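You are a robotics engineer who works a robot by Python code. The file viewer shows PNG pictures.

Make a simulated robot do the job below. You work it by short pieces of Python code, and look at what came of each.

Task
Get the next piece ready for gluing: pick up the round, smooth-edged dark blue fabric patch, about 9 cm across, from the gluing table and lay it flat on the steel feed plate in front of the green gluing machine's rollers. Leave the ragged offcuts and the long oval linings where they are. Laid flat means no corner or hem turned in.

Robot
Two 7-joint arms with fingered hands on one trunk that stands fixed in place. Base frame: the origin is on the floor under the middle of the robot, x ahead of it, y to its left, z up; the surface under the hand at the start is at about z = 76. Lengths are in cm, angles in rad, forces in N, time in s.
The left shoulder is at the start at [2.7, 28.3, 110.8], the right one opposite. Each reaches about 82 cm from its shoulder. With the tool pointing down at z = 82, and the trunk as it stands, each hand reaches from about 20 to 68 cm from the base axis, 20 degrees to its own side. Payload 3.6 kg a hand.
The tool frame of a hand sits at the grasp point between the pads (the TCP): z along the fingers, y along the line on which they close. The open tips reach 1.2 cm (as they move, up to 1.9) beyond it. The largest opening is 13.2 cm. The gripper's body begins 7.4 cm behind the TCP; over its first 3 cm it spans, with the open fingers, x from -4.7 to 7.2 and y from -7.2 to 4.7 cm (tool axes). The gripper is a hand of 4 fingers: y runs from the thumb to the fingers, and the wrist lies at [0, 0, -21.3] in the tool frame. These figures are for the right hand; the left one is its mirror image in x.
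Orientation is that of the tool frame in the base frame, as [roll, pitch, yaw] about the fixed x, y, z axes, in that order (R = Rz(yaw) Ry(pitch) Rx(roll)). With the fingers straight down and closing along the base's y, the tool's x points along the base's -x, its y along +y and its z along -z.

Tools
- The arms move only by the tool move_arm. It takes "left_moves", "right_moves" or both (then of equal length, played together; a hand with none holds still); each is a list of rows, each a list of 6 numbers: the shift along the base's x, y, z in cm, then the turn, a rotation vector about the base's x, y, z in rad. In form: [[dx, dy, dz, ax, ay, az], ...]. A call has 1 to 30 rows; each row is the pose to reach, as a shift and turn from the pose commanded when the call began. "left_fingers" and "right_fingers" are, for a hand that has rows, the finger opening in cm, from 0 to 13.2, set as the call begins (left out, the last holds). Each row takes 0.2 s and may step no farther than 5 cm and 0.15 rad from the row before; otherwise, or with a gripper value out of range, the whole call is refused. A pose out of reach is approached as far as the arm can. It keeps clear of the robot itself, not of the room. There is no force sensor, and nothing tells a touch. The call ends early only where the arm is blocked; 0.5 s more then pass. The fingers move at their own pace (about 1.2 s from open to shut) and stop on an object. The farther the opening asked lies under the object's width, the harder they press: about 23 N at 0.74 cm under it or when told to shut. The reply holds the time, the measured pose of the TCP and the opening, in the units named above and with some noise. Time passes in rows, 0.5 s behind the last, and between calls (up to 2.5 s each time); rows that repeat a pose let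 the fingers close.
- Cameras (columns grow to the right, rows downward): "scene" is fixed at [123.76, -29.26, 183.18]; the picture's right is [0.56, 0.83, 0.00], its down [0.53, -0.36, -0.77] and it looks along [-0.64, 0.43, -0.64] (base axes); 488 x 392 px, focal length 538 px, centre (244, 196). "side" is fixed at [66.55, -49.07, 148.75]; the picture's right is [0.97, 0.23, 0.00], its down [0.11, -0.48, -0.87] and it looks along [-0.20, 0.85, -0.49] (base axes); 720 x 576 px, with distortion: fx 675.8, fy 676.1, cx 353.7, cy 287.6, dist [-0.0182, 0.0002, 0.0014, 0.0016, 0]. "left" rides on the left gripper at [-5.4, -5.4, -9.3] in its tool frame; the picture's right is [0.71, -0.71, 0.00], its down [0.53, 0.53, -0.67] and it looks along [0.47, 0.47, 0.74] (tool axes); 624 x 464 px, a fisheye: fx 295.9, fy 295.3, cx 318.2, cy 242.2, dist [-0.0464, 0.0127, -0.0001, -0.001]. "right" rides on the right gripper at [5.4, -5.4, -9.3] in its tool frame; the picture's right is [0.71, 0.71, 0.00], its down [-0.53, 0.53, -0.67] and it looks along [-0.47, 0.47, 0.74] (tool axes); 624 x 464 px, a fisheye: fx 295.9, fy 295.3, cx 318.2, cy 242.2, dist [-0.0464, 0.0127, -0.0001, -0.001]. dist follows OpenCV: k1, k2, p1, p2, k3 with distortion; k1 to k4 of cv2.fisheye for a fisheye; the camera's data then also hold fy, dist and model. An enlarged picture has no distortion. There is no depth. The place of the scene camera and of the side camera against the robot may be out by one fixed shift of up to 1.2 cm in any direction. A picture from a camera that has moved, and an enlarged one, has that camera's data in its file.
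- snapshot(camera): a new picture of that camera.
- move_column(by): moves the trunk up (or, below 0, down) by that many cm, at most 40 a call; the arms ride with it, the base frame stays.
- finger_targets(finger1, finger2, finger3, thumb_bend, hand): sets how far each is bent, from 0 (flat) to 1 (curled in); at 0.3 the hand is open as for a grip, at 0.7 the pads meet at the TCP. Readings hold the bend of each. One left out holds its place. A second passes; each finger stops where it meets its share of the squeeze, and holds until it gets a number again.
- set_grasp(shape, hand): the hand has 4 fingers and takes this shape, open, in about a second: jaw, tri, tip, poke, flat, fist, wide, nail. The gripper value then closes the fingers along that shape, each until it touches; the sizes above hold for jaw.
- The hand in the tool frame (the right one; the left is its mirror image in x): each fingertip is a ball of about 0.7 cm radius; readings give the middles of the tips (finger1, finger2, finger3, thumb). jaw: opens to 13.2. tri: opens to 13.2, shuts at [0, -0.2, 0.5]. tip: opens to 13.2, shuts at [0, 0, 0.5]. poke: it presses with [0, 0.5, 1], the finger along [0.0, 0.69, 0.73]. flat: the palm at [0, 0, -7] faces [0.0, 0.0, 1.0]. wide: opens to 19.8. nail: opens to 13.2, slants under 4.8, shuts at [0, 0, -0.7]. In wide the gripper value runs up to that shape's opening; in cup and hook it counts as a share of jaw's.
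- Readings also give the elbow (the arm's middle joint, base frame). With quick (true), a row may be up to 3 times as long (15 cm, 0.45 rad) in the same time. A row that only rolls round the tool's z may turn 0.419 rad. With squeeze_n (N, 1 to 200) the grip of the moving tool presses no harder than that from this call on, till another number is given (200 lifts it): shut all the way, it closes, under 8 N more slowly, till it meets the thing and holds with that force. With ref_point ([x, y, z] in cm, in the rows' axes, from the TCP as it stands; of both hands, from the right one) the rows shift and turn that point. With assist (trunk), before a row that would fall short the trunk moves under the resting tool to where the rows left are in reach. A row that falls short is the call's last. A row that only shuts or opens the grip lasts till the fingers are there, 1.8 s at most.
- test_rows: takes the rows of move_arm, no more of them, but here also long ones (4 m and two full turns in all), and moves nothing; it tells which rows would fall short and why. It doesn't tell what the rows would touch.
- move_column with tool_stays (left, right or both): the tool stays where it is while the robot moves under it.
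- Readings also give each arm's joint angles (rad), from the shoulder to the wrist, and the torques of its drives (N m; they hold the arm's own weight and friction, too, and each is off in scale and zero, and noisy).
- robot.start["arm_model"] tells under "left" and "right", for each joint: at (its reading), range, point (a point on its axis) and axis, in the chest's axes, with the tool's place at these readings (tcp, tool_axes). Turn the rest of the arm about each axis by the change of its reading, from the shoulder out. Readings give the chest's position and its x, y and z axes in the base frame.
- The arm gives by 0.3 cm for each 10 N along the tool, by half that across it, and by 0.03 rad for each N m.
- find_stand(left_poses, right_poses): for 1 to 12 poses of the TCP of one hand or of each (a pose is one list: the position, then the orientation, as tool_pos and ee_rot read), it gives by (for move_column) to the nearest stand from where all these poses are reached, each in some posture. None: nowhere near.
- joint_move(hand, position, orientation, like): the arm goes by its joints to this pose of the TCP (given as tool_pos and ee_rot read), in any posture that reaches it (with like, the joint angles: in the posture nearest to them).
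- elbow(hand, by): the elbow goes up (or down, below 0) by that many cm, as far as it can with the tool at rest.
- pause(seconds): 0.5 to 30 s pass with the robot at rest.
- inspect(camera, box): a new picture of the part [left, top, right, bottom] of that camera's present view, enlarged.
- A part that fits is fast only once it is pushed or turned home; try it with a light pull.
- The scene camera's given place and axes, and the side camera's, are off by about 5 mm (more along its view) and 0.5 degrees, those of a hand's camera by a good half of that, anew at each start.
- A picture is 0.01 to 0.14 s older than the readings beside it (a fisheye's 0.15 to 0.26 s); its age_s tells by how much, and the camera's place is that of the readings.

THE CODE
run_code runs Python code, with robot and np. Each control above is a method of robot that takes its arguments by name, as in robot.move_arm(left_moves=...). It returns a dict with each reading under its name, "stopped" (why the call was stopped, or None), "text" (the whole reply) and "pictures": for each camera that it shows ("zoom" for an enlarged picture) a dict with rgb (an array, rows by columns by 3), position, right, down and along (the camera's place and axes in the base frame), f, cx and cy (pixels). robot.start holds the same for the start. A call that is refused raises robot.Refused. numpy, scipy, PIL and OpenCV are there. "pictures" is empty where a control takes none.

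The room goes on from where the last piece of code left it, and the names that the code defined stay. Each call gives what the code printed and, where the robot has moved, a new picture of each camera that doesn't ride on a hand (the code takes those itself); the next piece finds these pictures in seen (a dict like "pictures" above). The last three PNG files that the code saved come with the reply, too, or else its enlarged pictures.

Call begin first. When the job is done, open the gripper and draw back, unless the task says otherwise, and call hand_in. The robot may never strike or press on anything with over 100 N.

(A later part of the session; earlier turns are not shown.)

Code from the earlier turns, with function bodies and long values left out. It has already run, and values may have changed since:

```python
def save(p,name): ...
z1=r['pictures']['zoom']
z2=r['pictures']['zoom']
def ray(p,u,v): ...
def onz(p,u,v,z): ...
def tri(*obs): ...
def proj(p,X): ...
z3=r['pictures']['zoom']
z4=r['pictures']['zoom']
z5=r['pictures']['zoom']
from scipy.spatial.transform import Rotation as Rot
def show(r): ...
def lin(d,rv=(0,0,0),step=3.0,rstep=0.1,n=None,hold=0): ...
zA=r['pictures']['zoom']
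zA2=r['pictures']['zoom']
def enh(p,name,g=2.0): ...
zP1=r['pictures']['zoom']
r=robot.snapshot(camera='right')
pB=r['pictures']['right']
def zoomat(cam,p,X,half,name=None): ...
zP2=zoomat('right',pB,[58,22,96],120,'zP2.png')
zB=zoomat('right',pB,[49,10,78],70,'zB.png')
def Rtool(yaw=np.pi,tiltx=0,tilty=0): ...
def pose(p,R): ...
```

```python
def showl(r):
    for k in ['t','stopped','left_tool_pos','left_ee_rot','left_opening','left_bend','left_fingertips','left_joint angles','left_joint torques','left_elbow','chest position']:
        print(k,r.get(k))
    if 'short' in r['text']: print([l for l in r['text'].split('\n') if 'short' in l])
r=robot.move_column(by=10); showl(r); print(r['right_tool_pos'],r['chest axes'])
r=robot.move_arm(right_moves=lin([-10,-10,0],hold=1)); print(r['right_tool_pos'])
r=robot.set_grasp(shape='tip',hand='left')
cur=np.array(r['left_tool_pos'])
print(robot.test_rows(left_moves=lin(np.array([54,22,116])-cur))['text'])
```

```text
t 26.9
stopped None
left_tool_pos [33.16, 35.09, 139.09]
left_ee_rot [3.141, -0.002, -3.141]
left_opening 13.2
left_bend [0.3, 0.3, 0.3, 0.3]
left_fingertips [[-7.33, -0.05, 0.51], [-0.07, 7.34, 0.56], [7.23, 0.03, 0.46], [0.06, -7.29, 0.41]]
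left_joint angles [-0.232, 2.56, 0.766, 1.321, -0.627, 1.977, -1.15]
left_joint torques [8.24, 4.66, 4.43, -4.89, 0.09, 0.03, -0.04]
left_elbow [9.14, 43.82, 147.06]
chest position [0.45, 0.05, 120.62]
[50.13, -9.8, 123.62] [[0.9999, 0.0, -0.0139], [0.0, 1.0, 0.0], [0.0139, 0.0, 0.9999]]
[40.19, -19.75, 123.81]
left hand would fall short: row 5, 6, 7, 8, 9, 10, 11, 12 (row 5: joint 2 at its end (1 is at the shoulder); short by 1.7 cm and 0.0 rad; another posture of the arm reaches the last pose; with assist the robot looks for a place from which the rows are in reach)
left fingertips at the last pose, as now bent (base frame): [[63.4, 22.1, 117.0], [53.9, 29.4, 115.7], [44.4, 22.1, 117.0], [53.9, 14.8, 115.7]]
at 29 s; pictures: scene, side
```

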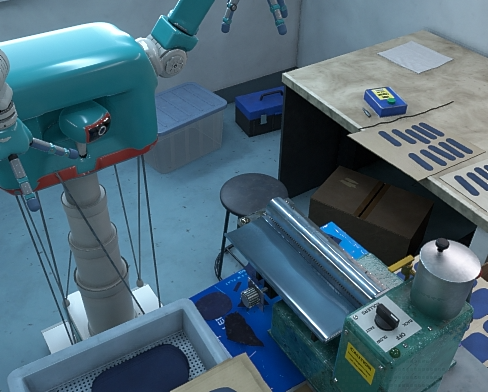

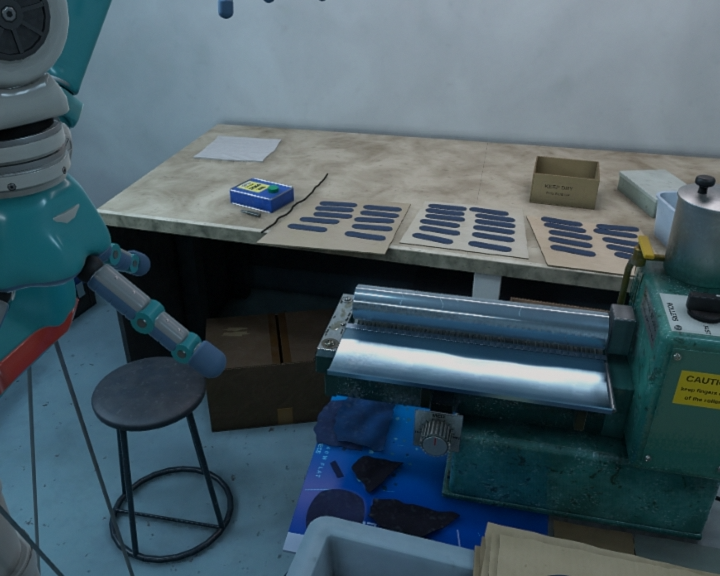

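```python
from scipy.optimize import least_squares
AM=robot.start['arm_model']['left']
q0=np.array(AM['at']);rng=np.array(AM['range']);pts=np.array(AM['point']);axs=np.array(AM['axis'])
def fk(q,cp,ca):
    R=np.eye(3);t=np.zeros(3);P=[]
    for i in range(7):
        P.append(R@pts[i]+t)
        Ri=Rot.from_rotvec(axs[i]/np.linalg.norm(axs[i])*(q[i]-q0[i])).as_matrix()
        t=R@(pts[i]-Ri@pts[i])+t;R=R@Ri
    C=np.array(ca).T
    return C@(R@np.array(AM['tcp'])+t)+cp, C@R@np.array(AM['tool_axes']).T, np.array(P)@C.T+cp
r=robot.pause(seconds=0.5)
cp=np.array(r['chest position']);ca=r['chest axes']
p,R,P=fk(r['left_joint angles'],cp,ca);print(p,r['left_tool_pos'],R.round(2),P.round(1),r['left_elbow'])
def ik(p,R,qi,cp=cp,ca=ca,w=0.02):
    def f(q):
        pp,RR,_=fk(q,cp,ca)
        return np.r_[pp-p,30*Rot.from_matrix(RR@R.as_matrix().T).as_rotvec(),w*(q-qi)]
    s=least_squares(f,np.clip(qi,rng[:,0]+.02,rng[:,1]-.02),bounds=(rng[:,0]+.01,rng[:,1]-.01))
    return s.x,np.linalg.norm(s.fun[:6])
rs=np.random.RandomState(0)
for name,p,R in [('pick',[49,14,77.5],Rtool(np.pi,0,-0.3)),('place',[58,25,97.5],Rtool()),('view',[52,22,114],Rtool())]:
    print(name)
    for k in range(10):
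        q,e=ik(np.array(p),R,np.array([1.2,0.8,-1,1.2,0,1,0])+rs.randn(7)*0.6)
        print(q.round(2),round(e,2),fk(q,cp,ca)[2][3].round(1))
```

```text
[ 33.139687    35.1934436  139.12646019] [33.22, 35.03, 139.04] [[-1. -0. -0.]
 [-0.  1. -0.]
 [ 0. -0. -1.]] [[  2.3  21.5 120.7]
 [  1.9  28.3 120.8]
 [  3.3  33.5 128.5]
 [  9.1  44.  146.9]
 [ 16.7  42.5 152.7]
 [ 33.2  35.2 160.4]
 [ 33.1  35.2 154.9]] [9.14, 43.82, 147.06]
pick
[ 1.53  0.46 -2.16  1.51 -1.99  0.66  0.14] 0.0 [ 35.4  30.9 120.2]
[ 1.23  0.58 -1.72  1.52 -2.17  0.97 -0.1 ] 0.0 [ 33.1  36.5 113.2]
[ 1.01  0.57 -1.39  1.52 -2.32  1.17 -0.28] 0.0 [ 30.2  38.2 107.6]
[ 1.32  0.56 -1.84  1.52 -2.12  0.89 -0.03] 0.0 [ 33.9  35.4 115.3]
[ 1.46  0.5  -2.05  1.52 -2.04  0.75  0.07] 0.0 [ 35.   32.8 118.5]
[ 1.09  0.58 -1.51  1.52 -2.26  1.1  -0.21] 0.0 [ 31.3  37.8 109.7]
[ 0.96  0.56 -1.32  1.52 -2.35  1.21 -0.32] 0.0 [ 29.4  38.3 106.4]
[ 1.17  0.58 -1.62  1.52 -2.21  1.03 -0.15] 0.0 [ 32.3  37.2 111.6]
[ 1.3   0.56 -1.82  1.52 -2.12  0.91 -0.05] 0.0 [ 33.8  35.6 114.9]
[ 0.4  -0.03 -0.29  1.49 -0.03 -1.57  1.98] 0.0 [16.6 25.4 92.8]
place
[ 1.35 -0.27  1.2   1.13  2.13  1.84 -2.01] 0.0 [ 31.4  15.3 112.7]
[ 1.7   0.75 -1.92  1.13 -1.08  1.18 -1.01] 0.0 [ 33.6  37.3 128.5]
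[ 1.41  0.76 -1.33  1.13 -1.54  1.47 -0.93] 0.0 [ 33.3  39.8 121.6]
[ 1.59  0.77 -1.7   1.13 -1.26  1.29 -0.96] 0.0 [ 33.5  38.7 126. ]
[ 1.24  0.68 -0.95  1.12 -1.84  1.67 -0.95] 0.0 [ 32.9  39.3 116.7]
[ 1.84  0.67 -2.24  1.12 -0.78  1.04 -1.12] 0.0 [ 33.7  34.4 131.5]
[ 1.44  0.77 -1.38  1.13  1.64 -1.45  2.21] 0.0 [ 33.3  39.7 122.2]
[ 1.92  0.59 -2.45  1.12 -0.54  0.97 -1.24] 0.0 [ 33.7  31.8 133. ]
[ 1.42  0.76 -1.34  1.13 -1.53  1.46 -0.93] 0.0 [ 33.3  39.8 121.8]
[ 1.49  0.77 -1.48  1.13 -1.43  1.39 -0.94] 0.0 [ 33.4  39.5 123.4]
view
[ 1.82 -0.39  1.52  1.39  1.67  2.   -2.21] 0.28 [ 29.4   8.8 123.9]
[ 2.37  0.67 -2.56  1.39 -0.4   1.12 -1.19] 0.0 [ 26.4  30.9 145.4]
[ 1.56  0.87 -1.07  1.4  -1.47  1.83 -0.69] 0.0 [ 32.   41.5 127.7]
[ 1.85  0.25  2.56  0.04  0.9   1.94 -1.47] 8.77 [ 35.1  25.7 128.8]
[ 1.96  0.93 -1.75  1.41 -1.06  1.46 -0.81] 0.0 [ 29.4  40.  137.1]
[ 2.16  0.87 -2.1   1.4  -0.82  1.29 -0.93] 0.0 [ 28.1  37.1 141.3]
[ 1.49  0.83 -0.93  1.4  -1.55  1.91 -0.69] 0.0 [ 32.5  41.1 125.7]
[ 1.74  0.93 -1.39  1.41 -1.28  1.65 -0.73] 0.0 [ 30.8  41.5 132.3]
[ 1.58  0.88 -1.1   1.4  -1.45  1.81 -0.69] 0.0 [ 31.9  41.6 128.1]
[ 2.04  0.92 -1.88  1.41 -0.98  1.4  -0.85] 0.0 [ 28.9  39.1 138.7]
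at 30 s; pictures: scene, side
```

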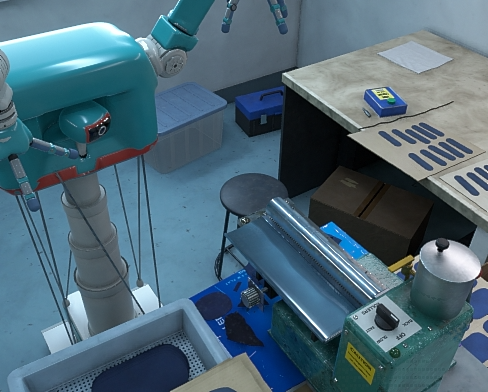

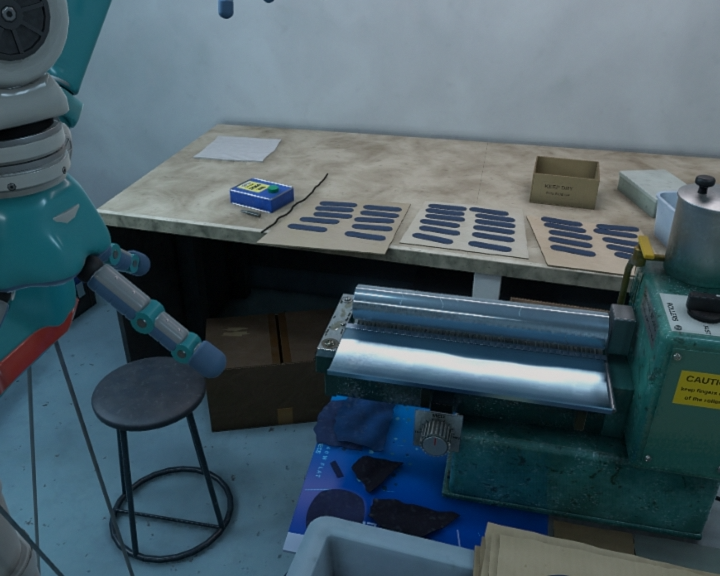

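```python
q,e=ik(np.array([52,22,118.]),Rtool(),np.array([2.1,0.9,-1.9,1.4,-0.95,1.45,-0.85]));print(q,e)
r=robot.joint_move(hand='left',position=[52,22,118],orientation=[np.pi,0,np.pi],like=list(map(float,q))); showl(r)
r=robot.snapshot(camera='left'); pL1=r['pictures']['left']; save(pL1,'l.png')
zL1=zoomat('left',pL1,[52,25,96],110,'zL1.png')
```

```text
[ 2.10199925  0.90886257 -1.88547629  1.33859888 -0.93006421  1.47439474
 -0.88514227] 2.741063962646677e-06
t 36.1
stopped None
left_tool_pos [52.04, 22.0, 117.93]
left_ee_rot [3.141, 0.003, -3.138]
left_opening 13.16
left_bend [0.06, 0.3, 0.06, 0.3]
left_fingertips [[-9.61, -0.01, -0.95], [-0.07, 7.34, 0.56], [9.6, 0.01, -0.9], [0.06, -7.29, 0.41]]
left_joint angles [2.063, 0.922, -1.815, 1.342, -0.977, 1.504, -0.86]
left_joint torques [17.79, 2.75, 6.42, -4.22, 0.06, -0.01, -0.05]
left_elbow [28.27, 39.14, 139.78]
chest position [0.44, 0.05, 120.65]
at 36 s; pictures: scene, side, l.png, zL1.png
```

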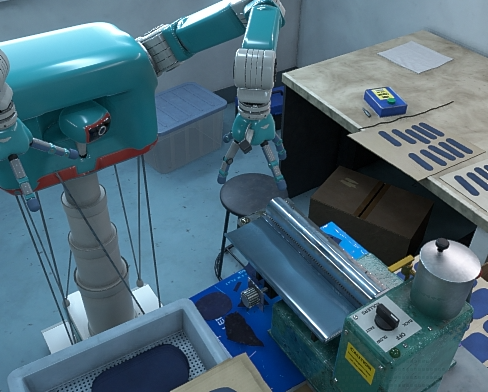

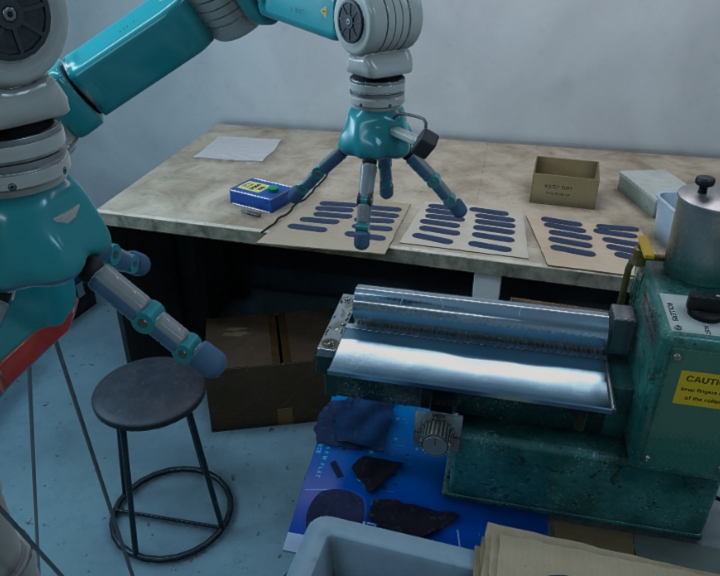

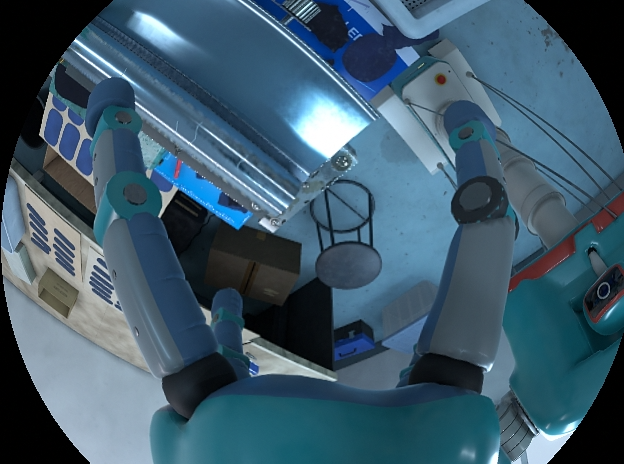

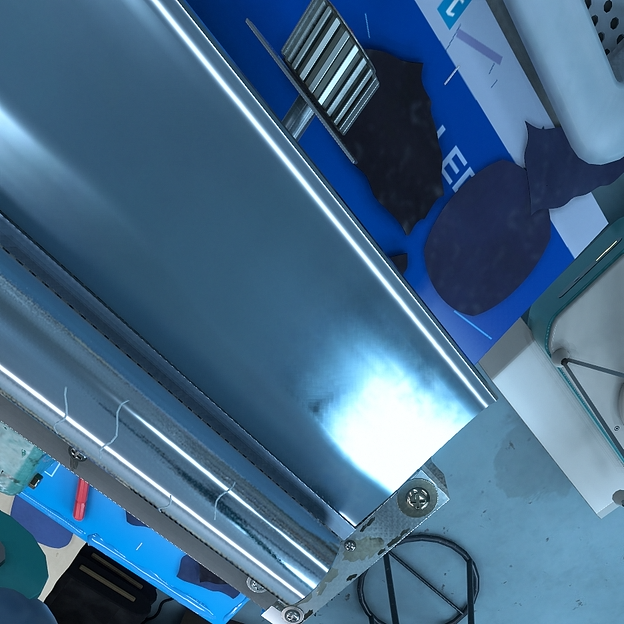

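```python
print('screw big',tri((zL1,418,497),(zP1,434,173)))
print('screw small',tri((zL1,350,545),(zP1,469,222)))
print('plate FL',tri((zL1,497,399),(zP1,341,118)))
print('plate BL',tri((zL1,355,528),(zP1,458,232)))
print('line',tri((zL1,490,337),(zA,431,381),(zB,429,376)))
print('offcut corner',tri((zL1,531,214),(zA2,247,245),(zB,276,348)))
r=robot.move_arm(left_moves=lin([-6,-8,-9],hold=1)); showl(r)
r=robot.snapshot(camera='left'); pL2=r['pictures']['left']; save(pL2,'l.png')
zL2=zoomat('left',pL2,[49,25,96],100,'zL2.png')
zL2b=zoomat('left',pL2,[49,12,76],60); enh(zL2b,'zL2b.png')
```

```text
screw big (array([45.41, 24.97, 97.32]), [0.07, 0.07])
screw small (array([45.96, 30.16, 97.17]), [0.09, 0.09])
plate FL (array([46.79, 18.29, 97.42]), [0.29, 0.29])
plate BL (array([46.73, 28.86, 98.3 ]), [0.21, 0.21])
line (array([43.46, 17.19, 76.63]), [0.23, 0.2, 0.13])
offcut corner (array([47.91, 10.38, 77.18]), [0.29, 0.24, 0.16])
t 37.7
stopped None
left_tool_pos [45.94, 13.83, 109.0]
left_ee_rot [3.141, 0.003, -3.14]
left_opening 13.16
left_bend [0.06, 0.3, 0.06, 0.3]
left_fingertips [[-9.61, -0.01, -0.95], [-0.07, 7.34, 0.56], [9.6, 0.01, -0.9], [0.06, -7.29, 0.41]]
left_joint angles [2.035, 0.836, -1.848, 1.688, -1.047, 1.23, -0.511]
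left_joint torques [16.27, 3.57, 6.83, -3.87, 0.06, 0.0, -0.07]
left_elbow [30.13, 36.82, 138.72]
chest position [0.44, 0.07, 120.63]
at 38 s; pictures: scene, side, l.png, zL2.png, zL2b.png
```

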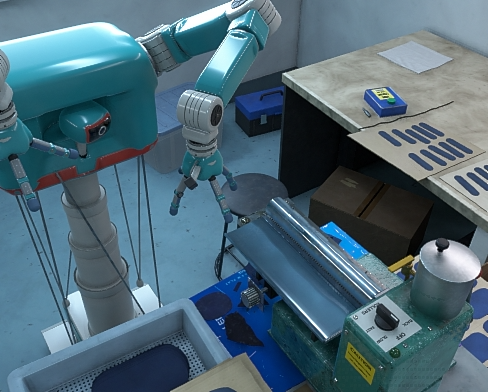

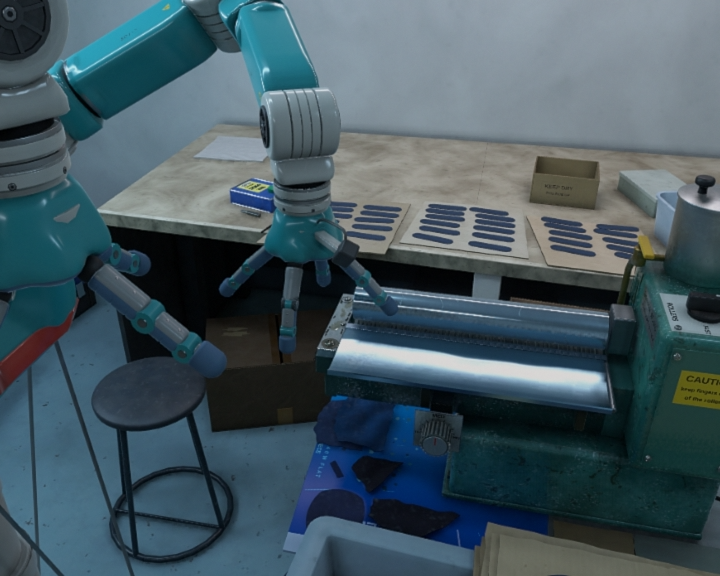

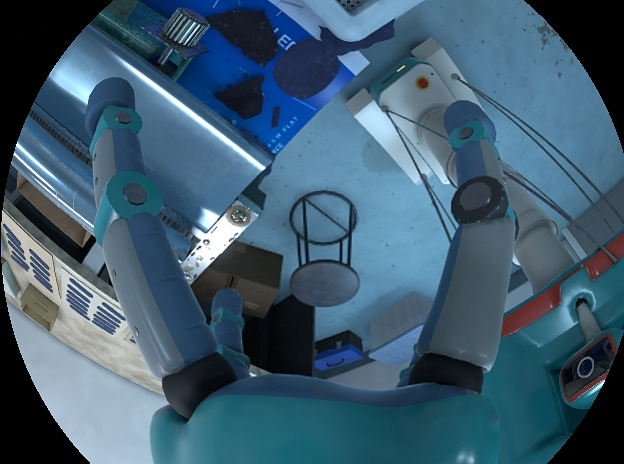

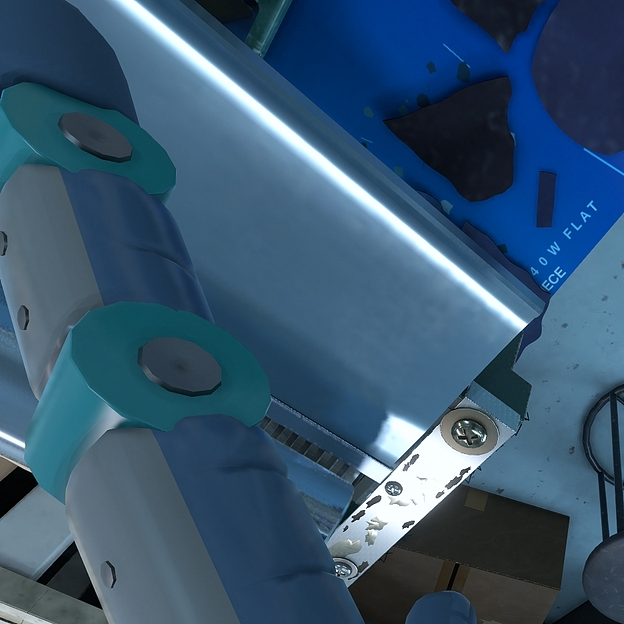

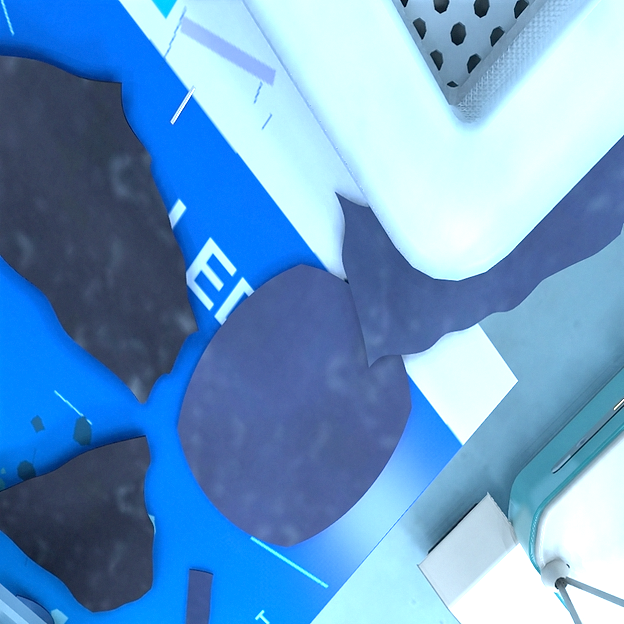

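```python
print('screw big',tri((zL1,418,497),(zL2,469,432)),tri((zL1,418,497),(zL2,469,432),(zP1,434,173)))
print('screw small',tri((zL1,350,545),(zL2,394,489)))
print('plate FL',tri((zL1,497,399),(zL2,545,311)))
print('plate BL',tri((zL1,355,528),(zL2,393,471)))
print('plate BL strip',tri((zL2,382,483),(zP1,458,232)))
print('line',tri((zL1,490,337),(zL2b,327,586)),tri((zL1,490,337),(zL2b,327,586),(zA2,509,299),(zB,429,376)))
print('line other end',tri((zL2b,251,538),(zA2,435,409),(zB,370,437)))
print('corner',tri((zL2b,463,444),(zA2,339,92),(zB,348,263)))
print('offcut corner',tri((zL1,531,214),(zL2b,369,367),(zA2,247,245),(zB,276,348)))
print('patch corners',tri((zL2b,411,406),(zA2,293,180)),tri((zL2b,302,264),(zA2,151,330)),tri((zL2b,178,428),(zA2,312,494)),tri((zL2b,288,547),(zA2,451,360)))
print('knob plate corner',onz(zL1,356,163,94.5),onz(zL1,247,19,94.5))
print('dark1',tri((zL2b,143,405),(zA2,284,527)),tri((zL2b,196,331),(zA2,214,464)),tri((zL2b,122,83),(zA2,24,521)))
```

```text
screw big (array([45.19, 25.16, 96.79]), [0.05, 0.05]) (array([45.38, 24.94, 97.24]), [0.11, 0.13, 0.08])
screw small (array([45.71, 30.46, 96.64]), [0.03, 0.03])
plate FL (array([46.46, 18.51, 96.96]), [0.05, 0.05])
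plate BL (array([46.39, 29.28, 96.88]), [0.01, 0.01])
plate BL strip (array([46.65, 29.1 , 98.17]), [0.11, 0.11])
line (array([43.16, 17.3 , 76.33]), [0.01, 0.01]) (array([43.41, 17.18, 76.72]), [0.17, 0.19, 0.27, 0.18])
line other end (array([47.14, 18.01, 76.91]), [0.28, 0.23, 0.18])
corner (array([43.42,  9.46, 76.79]), [0.29, 0.24, 0.17])
offcut corner (array([47.85, 10.41, 77.2 ]), [0.22, 0.22, 0.3, 0.21])
patch corners (array([45.83, 10.04, 78.2 ]), [0.14, 0.14]) (array([51.57,  9.98, 78.17]), [0.18, 0.18]) (array([51.55, 16.8 , 78.64]), [0.07, 0.07]) (array([45.8 , 16.84, 78.44]), [0.11, 0.11])
knob plate corner [58.0764191  17.19629525 94.5       ] [64.04052961 17.21147504 94.5       ]
dark1 (array([52.97, 17.12, 78.45]), [0.16, 0.16]) (array([52.95, 13.94, 78.87]), [0.16, 0.16]) (array([58.31, 10.8 , 79.47]), [0.17, 0.17])
at 38 s; pictures: none, as the robot has not moved
```

```python
views={'z1':(z1,'side','s0'),'z4':(z4,'side','s0'),'z2':(z2,'scene','c0'),'z5':(z5,'scene','c0'),
 'z3':(z3,'right','r0'),'zA':(zA,'right','r1'),'zA2':(zA2,'right','r1'),'zP1':(zP1,'right','r1'),'zB':(zB,'right','r2'),'zP2':(zP2,'right','r2'),
 'zL1':(zL1,'left','l1'),'zL2':(zL2,'left','l2'),'zL2b':(zL2b,'left','l2')}
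obs={
'small':[('z1',237,285),('z2',237,158),('z3',344,374),('zA',436,475),('zB',413,481),('zL2',546,199),('zP1',331,12)],
'tip':[('z1',632,435),('z2',311,324),('z3',124,483),('zA',200,603),('zP1',144,114),('zP2',93,133)],
'line':[('z1',137,352),('z2',173,157),('z3',347,297),('zA',431,381),('zA2',509,299),('zB',429,376),('zL1',490,337),('zL2b',327,586)],
'corner2':[('z1',80,489),('z3',285,214),('zA',347,277),('zA2',339,92),('zB',348,263),('zL2b',463,444)],
'corner':[('z1',64,546),('z3',257,183),('zA',309,235),('zA2',265,8),('zB',311,218),('zL2b',518,380)],
'tip2':[('z1',452,265),('z3',271,476),('zA',363,594),('zB',294,618),('zL2',384,121),('zP1',272,108)],
'd2c':[('z1',341,362),('zA2',316,533),('zB',283,507),('zL2b',146,437)],
'offc':[('zL1',531,214),('zL2b',369,367),('zA2',247,245),('zB',276,348)],
'screwb':[('zL1',418,497),('zL2',469,432),('zP1',434,173),('z4',59,235),('z5',102,88)],
'screws':[('zL1',350,545),('zL2',394,489),('zP1',469,222),('z4',86,198)],
'FL':[('zL1',497,399),('zL2',545,311),('zP1',341,118)],
'knob':[('z1',552,210),('z2',258,197),('z3',146,550),('zP1',127,166),('zP2',123,191)],
'pc1':[('zL2b',411,406),('zA2',293,180),('zB',309,311)],'pc2':[('zL2b',302,264),('zA2',151,330)],
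'pc3':[('zL2b',178,428),('zA2',312,494),('zB',283,484)],'pc4':[('zL2b',288,547),('zA2',451,360),('zB',386,410)],
'd1c':[('zL2b',122,83),('zA2',24,521),('zL1',423,63),('zB',100,500)],
}
def corr(p,c6,e6=np.zeros(6)):
    M=np.array([p['right'],p['down'],p['along']]).T
    q=dict(p);M2=M@Rot.from_rotvec(c6[:3]+e6[:3]).as_matrix()
    q['right'],q['down'],q['along']=M2.T;q['position']=np.array(p['position'])+M@(c6[3:]+e6[3:]);return q
def BA(obs,views):
    cams=['side','scene','right','left'];ps=sorted({v[2] for v in views.values() if v[1] in('left','right')});names=list(obs)
    X0=np.array([tri(*[(views[a][0],u,v) for a,u,v in obs[n]])[0] for n in names])
    def unpack(x):
        C=dict(zip(cams,x[:24].reshape(4,6)));E=dict(zip(ps,x[24:24+6*len(ps)].reshape(-1,6)));return C,E,x[24+6*len(ps):].reshape(-1,3)
    def f(x):
        C,E,X=unpack(x);res=[]
        V={k:corr(p,C[c],E.get(e,np.zeros(6))) for k,(p,c,e) in views.items()}
        for n,XX in zip(names,X):
            for a,u,v in obs[n]:
                p=V[a];d=XX-p['position'];zc=d@p['along']
                res+=[(d@p['right']/zc*p['f']+p['cx']-u)/1.5,(d@p['down']/zc*p['f']+p['cy']-v)/1.5]
        for c in cams:
            s=(0.009,1.0) if c in('side','scene') else (0.004,0.25)
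            res+=list(C[c][:3]/s[0])+list(C[c][3:]/s[1])
        for e in ps: res+=list(E[e][:3]/0.0015)+list(E[e][3:]/0.06)
        return np.array(res)
    s=least_squares(f,np.r_[np.zeros(24+6*len(ps)),X0.ravel()],loss='soft_l1',x_scale='jac')
    C,E,X=unpack(s.x);print('rms',np.sqrt(np.mean(s.fun**2)))
    for n,XX in zip(names,X):print(n,XX.round(2))
    for c in cams:print(c,C[c].round(3))
    return C,E,dict(zip(names,X))
C,E,XX=BA(obs,views)
```

```text
rms 0.5107461758124344
small [46.79 22.01 76.6 ]
tip [65.34 17.18 76.77]
line [43.39 17.21 76.44]
corner2 [43.31  9.51 76.43]
corner [43.44  6.66 76.35]
tip2 [56.24 25.31 76.83]
d2c [52.49 18.31 76.88]
offc [47.86 10.42 76.83]
screwb [45.35 25.11 96.84]
screws [45.9  30.42 96.67]
FL [46.67 18.4  96.98]
knob [61.49 14.42 91.16]
pc1 [45.76 10.16 76.53]
pc2 [51.76 10.12 76.26]
pc3 [51.76 17.29 76.6 ]
pc4 [45.75 17.26 76.64]
d1c [58.98 11.04 77.01]
side [-0.003 -0.001  0.003 -0.25  -0.616 -0.126]
scene [-0.     0.003 -0.003  0.854 -0.41   0.248]
right [ 0.001 -0.001  0.004  0.135 -0.122  0.071]
left [ 0.001 -0.001 -0.003 -0.009 -0.073 -0.246]
at 38 s; pictures: none, as the robot has not moved
```

```python
def state():
    return robot.pause(seconds=0.5)
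def rows_to(r,p,R,step=2.5,rstep=0.08,hold=1):
    Rc=Rot.from_euler('xyz',r['left_ee_rot'])
    return lin(np.array(p,float)-np.array(r['left_tool_pos']),(R*Rc.inv()).as_rotvec(),step=step,rstep=rstep,hold=hold)
RP=Rtool(np.pi,0,-0.38)
rows=rows_to(r,[39,11.5,104],RP); print(robot.test_rows(left_moves=rows)['text'])
r=robot.move_arm(left_moves=rows,left_fingers=3.5); showl(r)
rows=rows_to(r,[39,12,87],RP); t=robot.test_rows(left_moves=rows)['text'];print(t)
if 'short' not in t:
    r=robot.move_arm(left_moves=rows); showl(r)
r0=robot.snapshot(camera='left'); pL3=r0['pictures']['left']; save(pL3,'l.png')
print(robot.test_rows(left_moves=rows_to(r,[49,14.2,77.5],RP))['text'])
```

```text
Traceback (most recent call last):
  File "code16", line 8, in <module>
    rows=rows_to(r,[39,11.5,104],RP); print(robot.test_rows(left_moves=rows)['text'])
  File "code16", line 5, in rows_to
    Rc=Rot.from_euler('xyz',r['left_ee_rot'])
                            ~^^^^^^^^^^^^^^^
KeyError: 'left_ee_rot'
at 38 s; pictures: none, as the robot has not moved
```

```python
r=state()
rows=rows_to(r,[39,11.5,104],RP); t=robot.test_rows(left_moves=rows)['text'];print(t)
assert 'short' not in t
r=robot.move_arm(left_moves=rows,left_fingers=3.5); showl(r)
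rows=rows_to(r,[39,12,87],RP); t=robot.test_rows(left_moves=rows)['text'];print(t)
if 'short' not in t:
    r=robot.move_arm(left_moves=rows); showl(r)
pL3=robot.snapshot(camera='left')['pictures']['left']; save(pL3,'l.png')
print(robot.test_rows(left_moves=rows_to(r,[49,14.2,77.5],RP))['text'])
```

```text
every row is in reach
left fingertips at the last pose, as now bent (base frame): [[47.6, 11.6, 108.3], [39.2, 19.0, 103.5], [29.8, 11.7, 101.3], [39.2, 4.4, 103.5]]
t 39.8
stopped None
left_tool_pos [39.06, 11.7, 104.03]
left_ee_rot [3.137, 0.375, 3.134]
left_opening 4.65
left_bend [0.06, 0.57, 0.06, 0.54]
left_fingertips [[-9.61, -0.01, -0.95], [0.06, 2.85, 0.6], [9.6, 0.01, -0.9], [-0.02, -3.47, 0.56]]
left_joint angles [2.203, 0.771, -2.021, 2.244, -1.684, 0.908, 0.309]
left_joint torques [13.11, 3.53, 5.52, -3.04, -0.19, 0.05, -0.04]
left_elbow [28.49, 33.91, 142.2]
chest position [0.44, 0.06, 120.57]
every row is in reach
left fingertips at the last pose, as now bent (base frame): [[47.5, 12.0, 91.4], [39.2, 14.7, 86.4], [29.7, 11.9, 84.2], [39.2, 8.8, 86.4]]
t 41.9
stopped None
left_tool_pos [38.89, 11.92, 86.92]
left_ee_rot [-3.141, 0.381, 3.138]
left_opening 3.45
left_bend [0.06, 0.6, 0.06, 0.59]
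left_fingertips [[-9.61, -0.01, -0.95], [0.04, 2.36, 0.51], [9.6, 0.01, -0.9], [-0.03, -2.39, 0.48]]
left_joint angles [1.785, 0.527, -2.147, 2.108, -2.246, 0.927, 0.67]
left_joint torques [16.02, 3.94, 5.23, 0.29, -0.32, 0.09, 0.01]
left_elbow [35.11, 30.46, 128.62]
chest position [0.37, 0.07, 120.47]
every row is in reach
left fingertips at the last pose, as now bent (base frame): [[57.7, 14.3, 81.9], [49.3, 16.6, 77.0], [39.8, 14.2, 74.8], [49.3, 11.8, 77.1]]
at 42 s; pictures: scene, side, l.png
```

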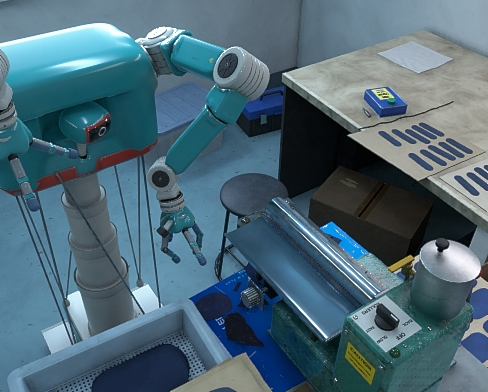

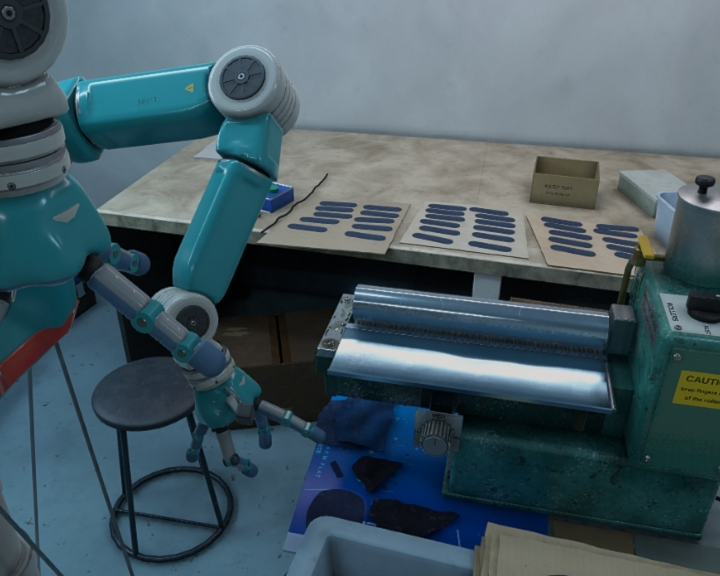

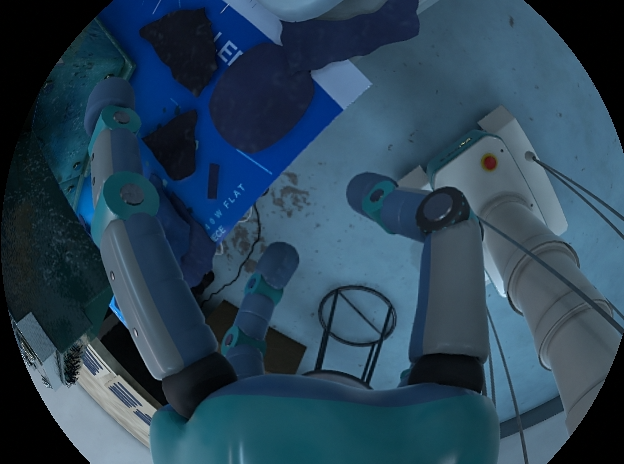

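```python
zL3=zoomat('left',pL3,[48,13,76.5],80)
r=robot.move_arm(left_moves=rows_to(r,[47,13.2,81.5],RP,step=1.5,hold=2)); showl(r)
pL4=robot.snapshot(camera='left')['pictures']['left']; 
enh(zL3,'zL3.png')
zL4=zoomat('left',pL4,[48,13,76.5],130);enh(zL4,'zL4.png')
save(robot.inspect(camera='scene',box=[150,180,300,340])['pictures']['zoom'],'zs.png')
```

```text
t 43.7
stopped None
left_tool_pos [47.09, 13.19, 81.34]
left_ee_rot [-3.137, 0.376, -3.136]
left_opening 3.45
left_bend [0.06, 0.6, 0.06, 0.59]
left_fingertips [[-9.61, -0.01, -0.95], [0.04, 2.36, 0.51], [9.6, 0.01, -0.9], [-0.03, -2.39, 0.48]]
left_joint angles [1.663, 0.473, -2.217, 1.73, -2.175, 0.709, 0.438]
left_joint torques [17.55, 4.31, 5.37, -0.74, -0.41, 0.14, 0.07]
left_elbow [35.51, 30.16, 124.53]
chest position [0.36, 0.07, 120.83]
at 44 s; pictures: scene, side, zL3.png, zL4.png, zs.png
```

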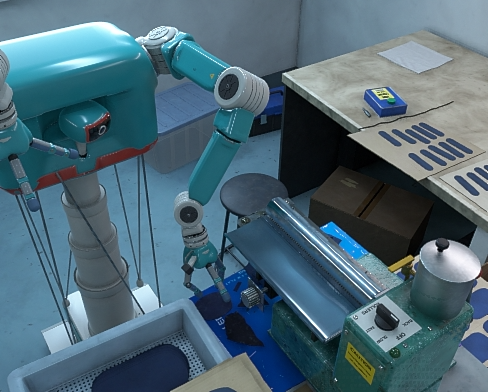

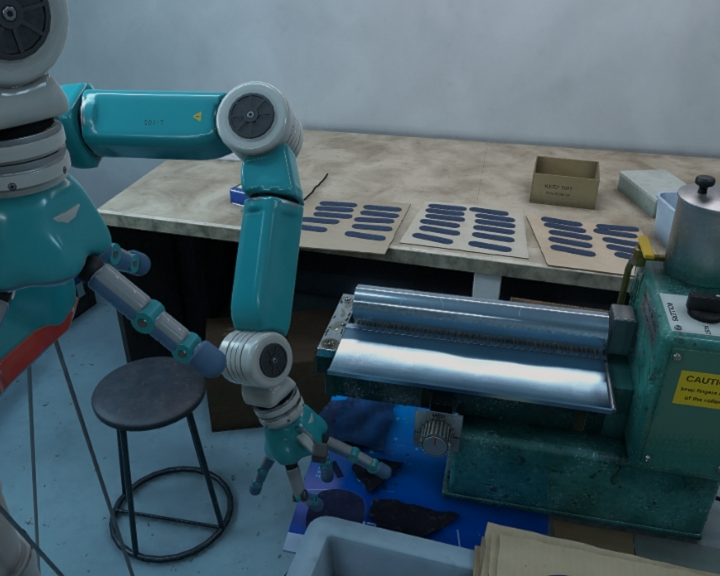

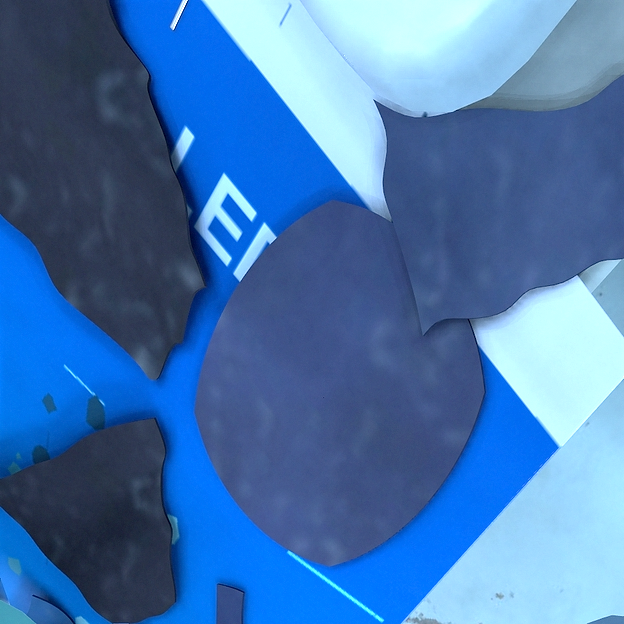

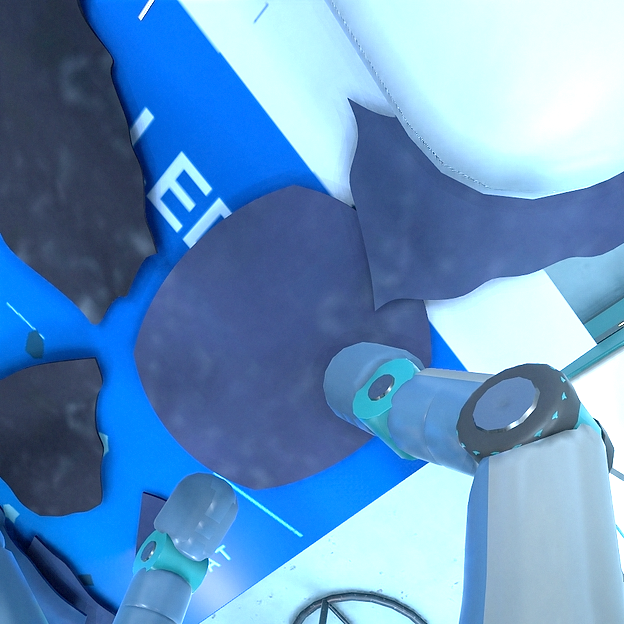

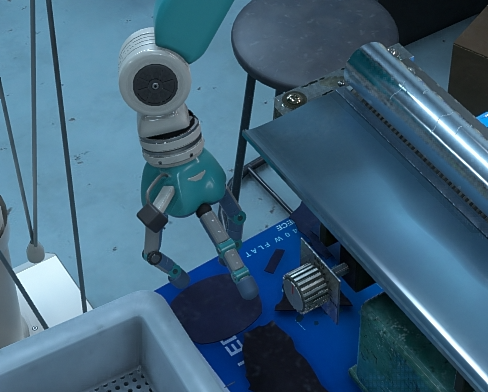

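```python
views.update({'zL3':(zL3,'left','l3'),'zL4':(zL4,'left','l4')})
obs['line']+=[('zL3',382,620),('zL4',302,535)]
obs['corner2']+=[('zL3',559,447)]
obs['offc']+=[('zL3',423,335),('zL4',375,311)]
obs['d2c']+=[('zL3',156,418),('zL4',95,358)]
obs['pc1']+=[('zL3',485,394)]
obs['pc2']+=[('zL3',333,200),('zL4',296,185)]
obs['pc3']+=[('zL3',195,402),('zL4',134,351)]
obs['pc4']+=[('zL3',330,567)]
obs['offc2']=[('zL3',374,98),('zL4',348,97),('zL2b',336,191),('zL1',525,120)]
C,E,XX=BA(obs,views)
r=robot.move_arm(left_moves=rows_to(r,[48.6,14.1,79.0],RP,step=0.8,hold=2)); showl(r)
pL5=robot.snapshot(camera='left')['pictures']['left']; enh(pL5,'l.png')
save(robot.inspect(camera='side',box=[220,310,440,560])['pictures']['zoom'],'zd.png')
save(robot.inspect(camera='scene',box=[150,180,300,340])['pictures']['zoom'],'zs.png')
```

```text
rms 0.6556316330879195
small [46.8  22.   76.44]
tip [65.4  17.13 76.62]
line [43.38 17.19 76.29]
corner2 [43.28  9.48 76.26]
corner [43.42  6.61 76.2 ]
tip2 [56.27 25.29 76.68]
d2c [52.52 18.26 76.76]
offc [47.85 10.39 76.65]
screwb [45.37 25.15 96.74]
screws [45.92 30.45 96.57]
FL [46.68 18.42 96.87]
knob [61.53 14.38 91.05]
pc1 [45.74 10.15 76.27]
pc2 [51.73 10.04 76.51]
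pc3 [51.81 17.17 76.52]
pc4 [45.73 17.26 76.46]
d1c [59.01 10.99 76.84]
offc2 [52.26  7.83 76.48]
side [-0.003 -0.001  0.004 -0.254 -0.598 -0.334]
scene [-0.     0.003 -0.002  0.86  -0.357  0.087]
right [ 0.002 -0.002  0.005  0.122 -0.167  0.021]
left [ 0.001 -0.    -0.002 -0.084 -0.077 -0.216]
t 45.0
stopped None
left_tool_pos [48.59, 14.15, 79.16]
left_ee_rot [3.139, 0.381, -3.138]
left_opening 3.45
left_bend [0.06, 0.6, 0.06, 0.59]
left_fingertips [[-9.61, -0.01, -0.95], [0.04, 2.36, 0.51], [9.6, 0.01, -0.9], [-0.03, -2.39, 0.48]]
left_joint angles [1.588, 0.473, -2.199, 1.635, -2.178, 0.696, 0.365]
left_joint torques [18.51, 4.14, 5.16, -0.58, -0.38, 0.13, 0.09]
left_elbow [35.57, 30.81, 121.93]
chest position [0.42, -0.02, 120.63]
at 45 s; pictures: scene, side, l.png, zd.png, zs.png
```

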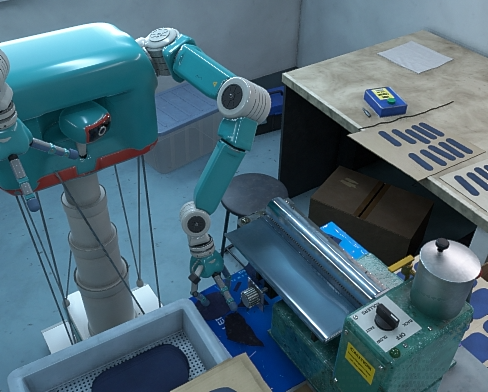

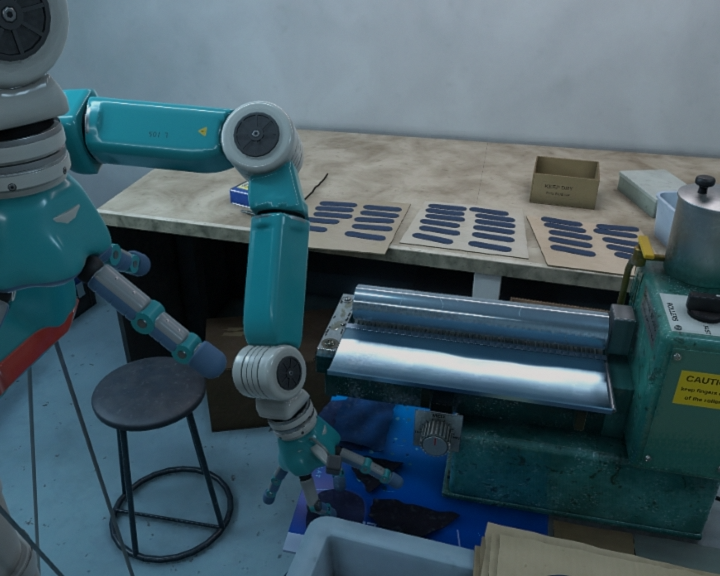

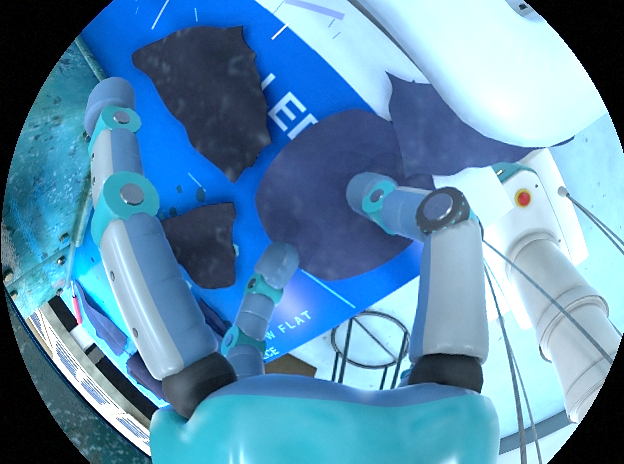

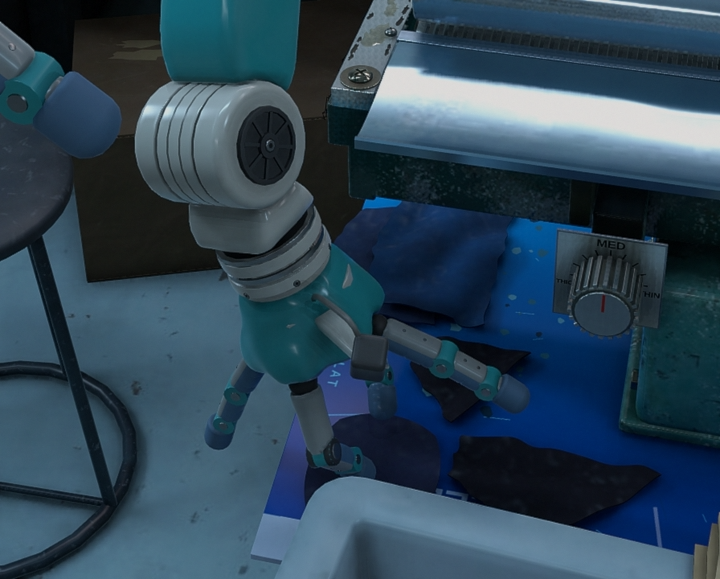

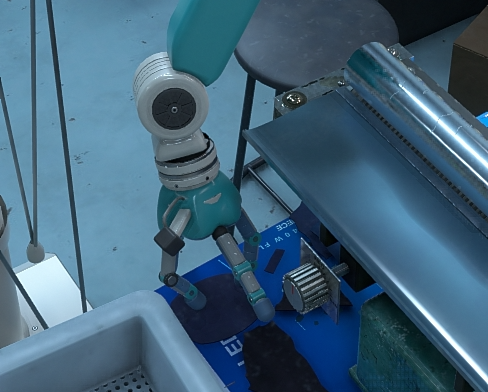

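```python
def jac(r):
    q=np.array(r['left_joint angles']);cp=np.array(r['chest position']);ca=r['chest axes']
    p0=fk(q,cp,ca)[0];J=[]
    for i in range(7):
        d=np.zeros(7);d[i]=1e-4;J.append((fk(q+d,cp,ca)[0]-p0)/1e-4/100)
    return np.array(J)
def brief(r,t0=None):
    tq=np.array(r['left_joint torques'])
    F=None if t0 is None else np.linalg.lstsq(jac(r),-(tq-t0),rcond=None)[0].round(1)
    print(r['left_tool_pos'],r['left_ee_rot'],r['left_opening'],r['left_fingertips'][1],r['left_fingertips'][3],tq,'F',F,r['stopped'])
    return F
T=[]
for i in range(3):
    r=robot.move_arm(left_moves=[[0,0,-0.3,0,0,0]]*2); brief(r); T.append(r['left_joint torques'])
t0=np.mean(T,0)
for i in range(5):
    r=robot.move_arm(left_moves=[[0,0,-0.2,0,0,0]]*2); F=brief(r,t0)
    if F[2]>6: break
enh(robot.snapshot(camera='left')['pictures']['left'],'l.png')
```

```text
[48.63, 14.22, 78.84] [3.139, 0.381, -3.138] 3.45 [0.04, 2.36, 0.51] [-0.03, -2.39, 0.48] [17.58  3.72  5.11 -1.16 -0.38  0.02  0.09] F None None
[48.57, 14.1, 78.55] [3.139, 0.381, -3.138] 3.45 [0.04, 2.36, 0.51] [-0.03, -2.39, 0.48] [17.41  3.72  5.32 -0.61 -0.37  0.13  0.08] F None None
[48.5, 14.18, 78.25] [3.139, 0.381, -3.138] 3.45 [0.04, 2.36, 0.51] [-0.03, -2.39, 0.48] [17.71  3.47  4.81 -1.12 -0.34  0.04  0.06] F None None
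[48.62, 14.21, 78.18] [3.139, 0.381, -3.138] 3.45 [0.04, 2.36, 0.51] [-0.03, -2.39, 0.48] [17.68  3.69  4.84 -1.04 -0.36  0.05  0.03] F [-0.1 -0.3 -0. ] None
[48.5, 14.23, 77.87] [3.139, 0.381, -3.138] 3.45 [0.04, 2.36, 0.51] [-0.03, -2.39, 0.48] [17.51  3.62  5.17 -1.34 -0.34  0.02  0.05] F [-1.1  0.4  1.2] None
[48.68, 14.08, 77.77] [3.139, 0.381, -3.138] 3.46 [0.04, 2.36, 0.51] [-0.03, -2.39, 0.48] [ 1.765e+01  3.710e+00  4.720e+00 -3.700e-01 -1.300e-01  0.000e+00
 -1.000e-02] F [ 2. -1. -2.] None
[48.68, 14.07, 77.73] [3.139, 0.383, -3.138] 3.59 [0.04, 2.36, 0.51] [-0.03, -2.39, 0.48] [14.84  3.92  3.69 -0.12 -0.09 -0.14  0.06] F [ 1.5 -1.8  3.8] None
[48.68, 14.05, 77.74] [3.142, 0.384, -3.137] 3.46 [0.04, 2.36, 0.51] [-0.03, -2.39, 0.48] [14.04  2.93  3.05 -0.13  0.15 -0.24  0.06] F [ 0.8 -0.9  7.2] None
at 50 s; pictures: scene, side, l.png
```

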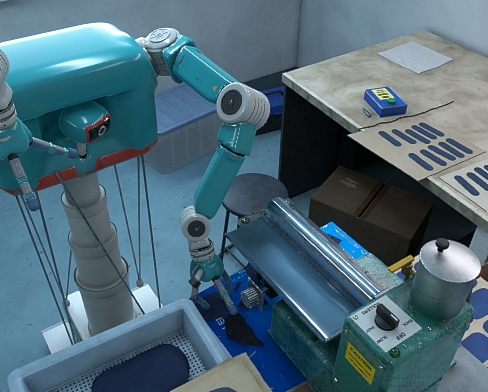

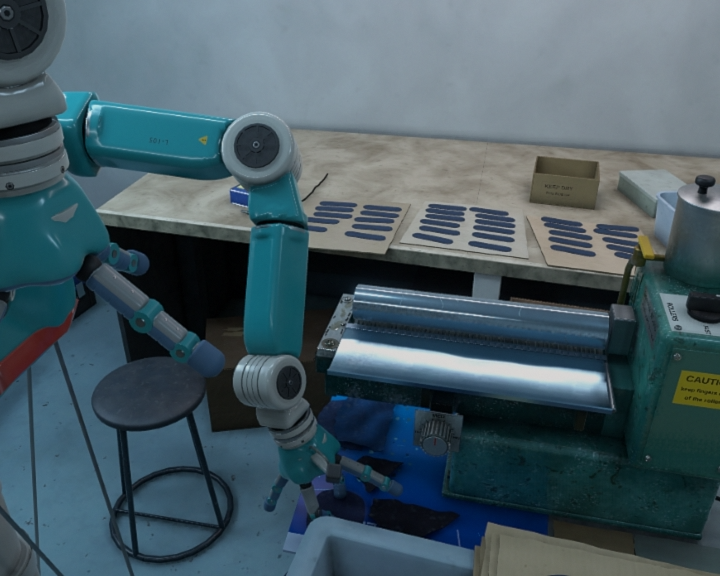

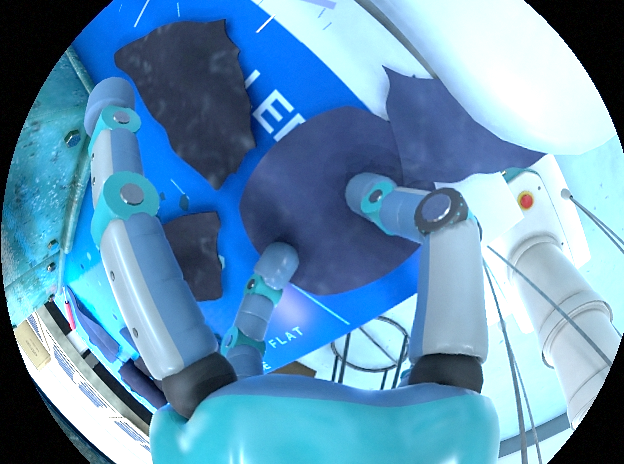

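```python
r=robot.move_arm(left_moves=[[0,0,0,0,0,0]]*6,left_fingers=0); brief(r,t0); print(r['left_bend'])
enh(robot.snapshot(camera='left')['pictures']['left'],'l.png')
enh(robot.inspect(camera='left',box=[220,100,440,320])['pictures']['zoom'],'zl.png')
enh(robot.inspect(camera='scene',box=[175,265,255,345])['pictures']['zoom'],'zs.png')
```

```text
[48.57, 13.95, 77.69] [-3.139, 0.389, -3.138] 0.06 [-0.02, 0.94, 0.64] [0.01, -0.51, 0.56] [11.84  3.4   1.41  0.38  0.56  0.    0.04] F [ 2.1 -3.3 10. ] None
[0.06, 0.68, 0.06, 0.7]
at 51 s; pictures: scene, side, l.png, zl.png, zs.png
```

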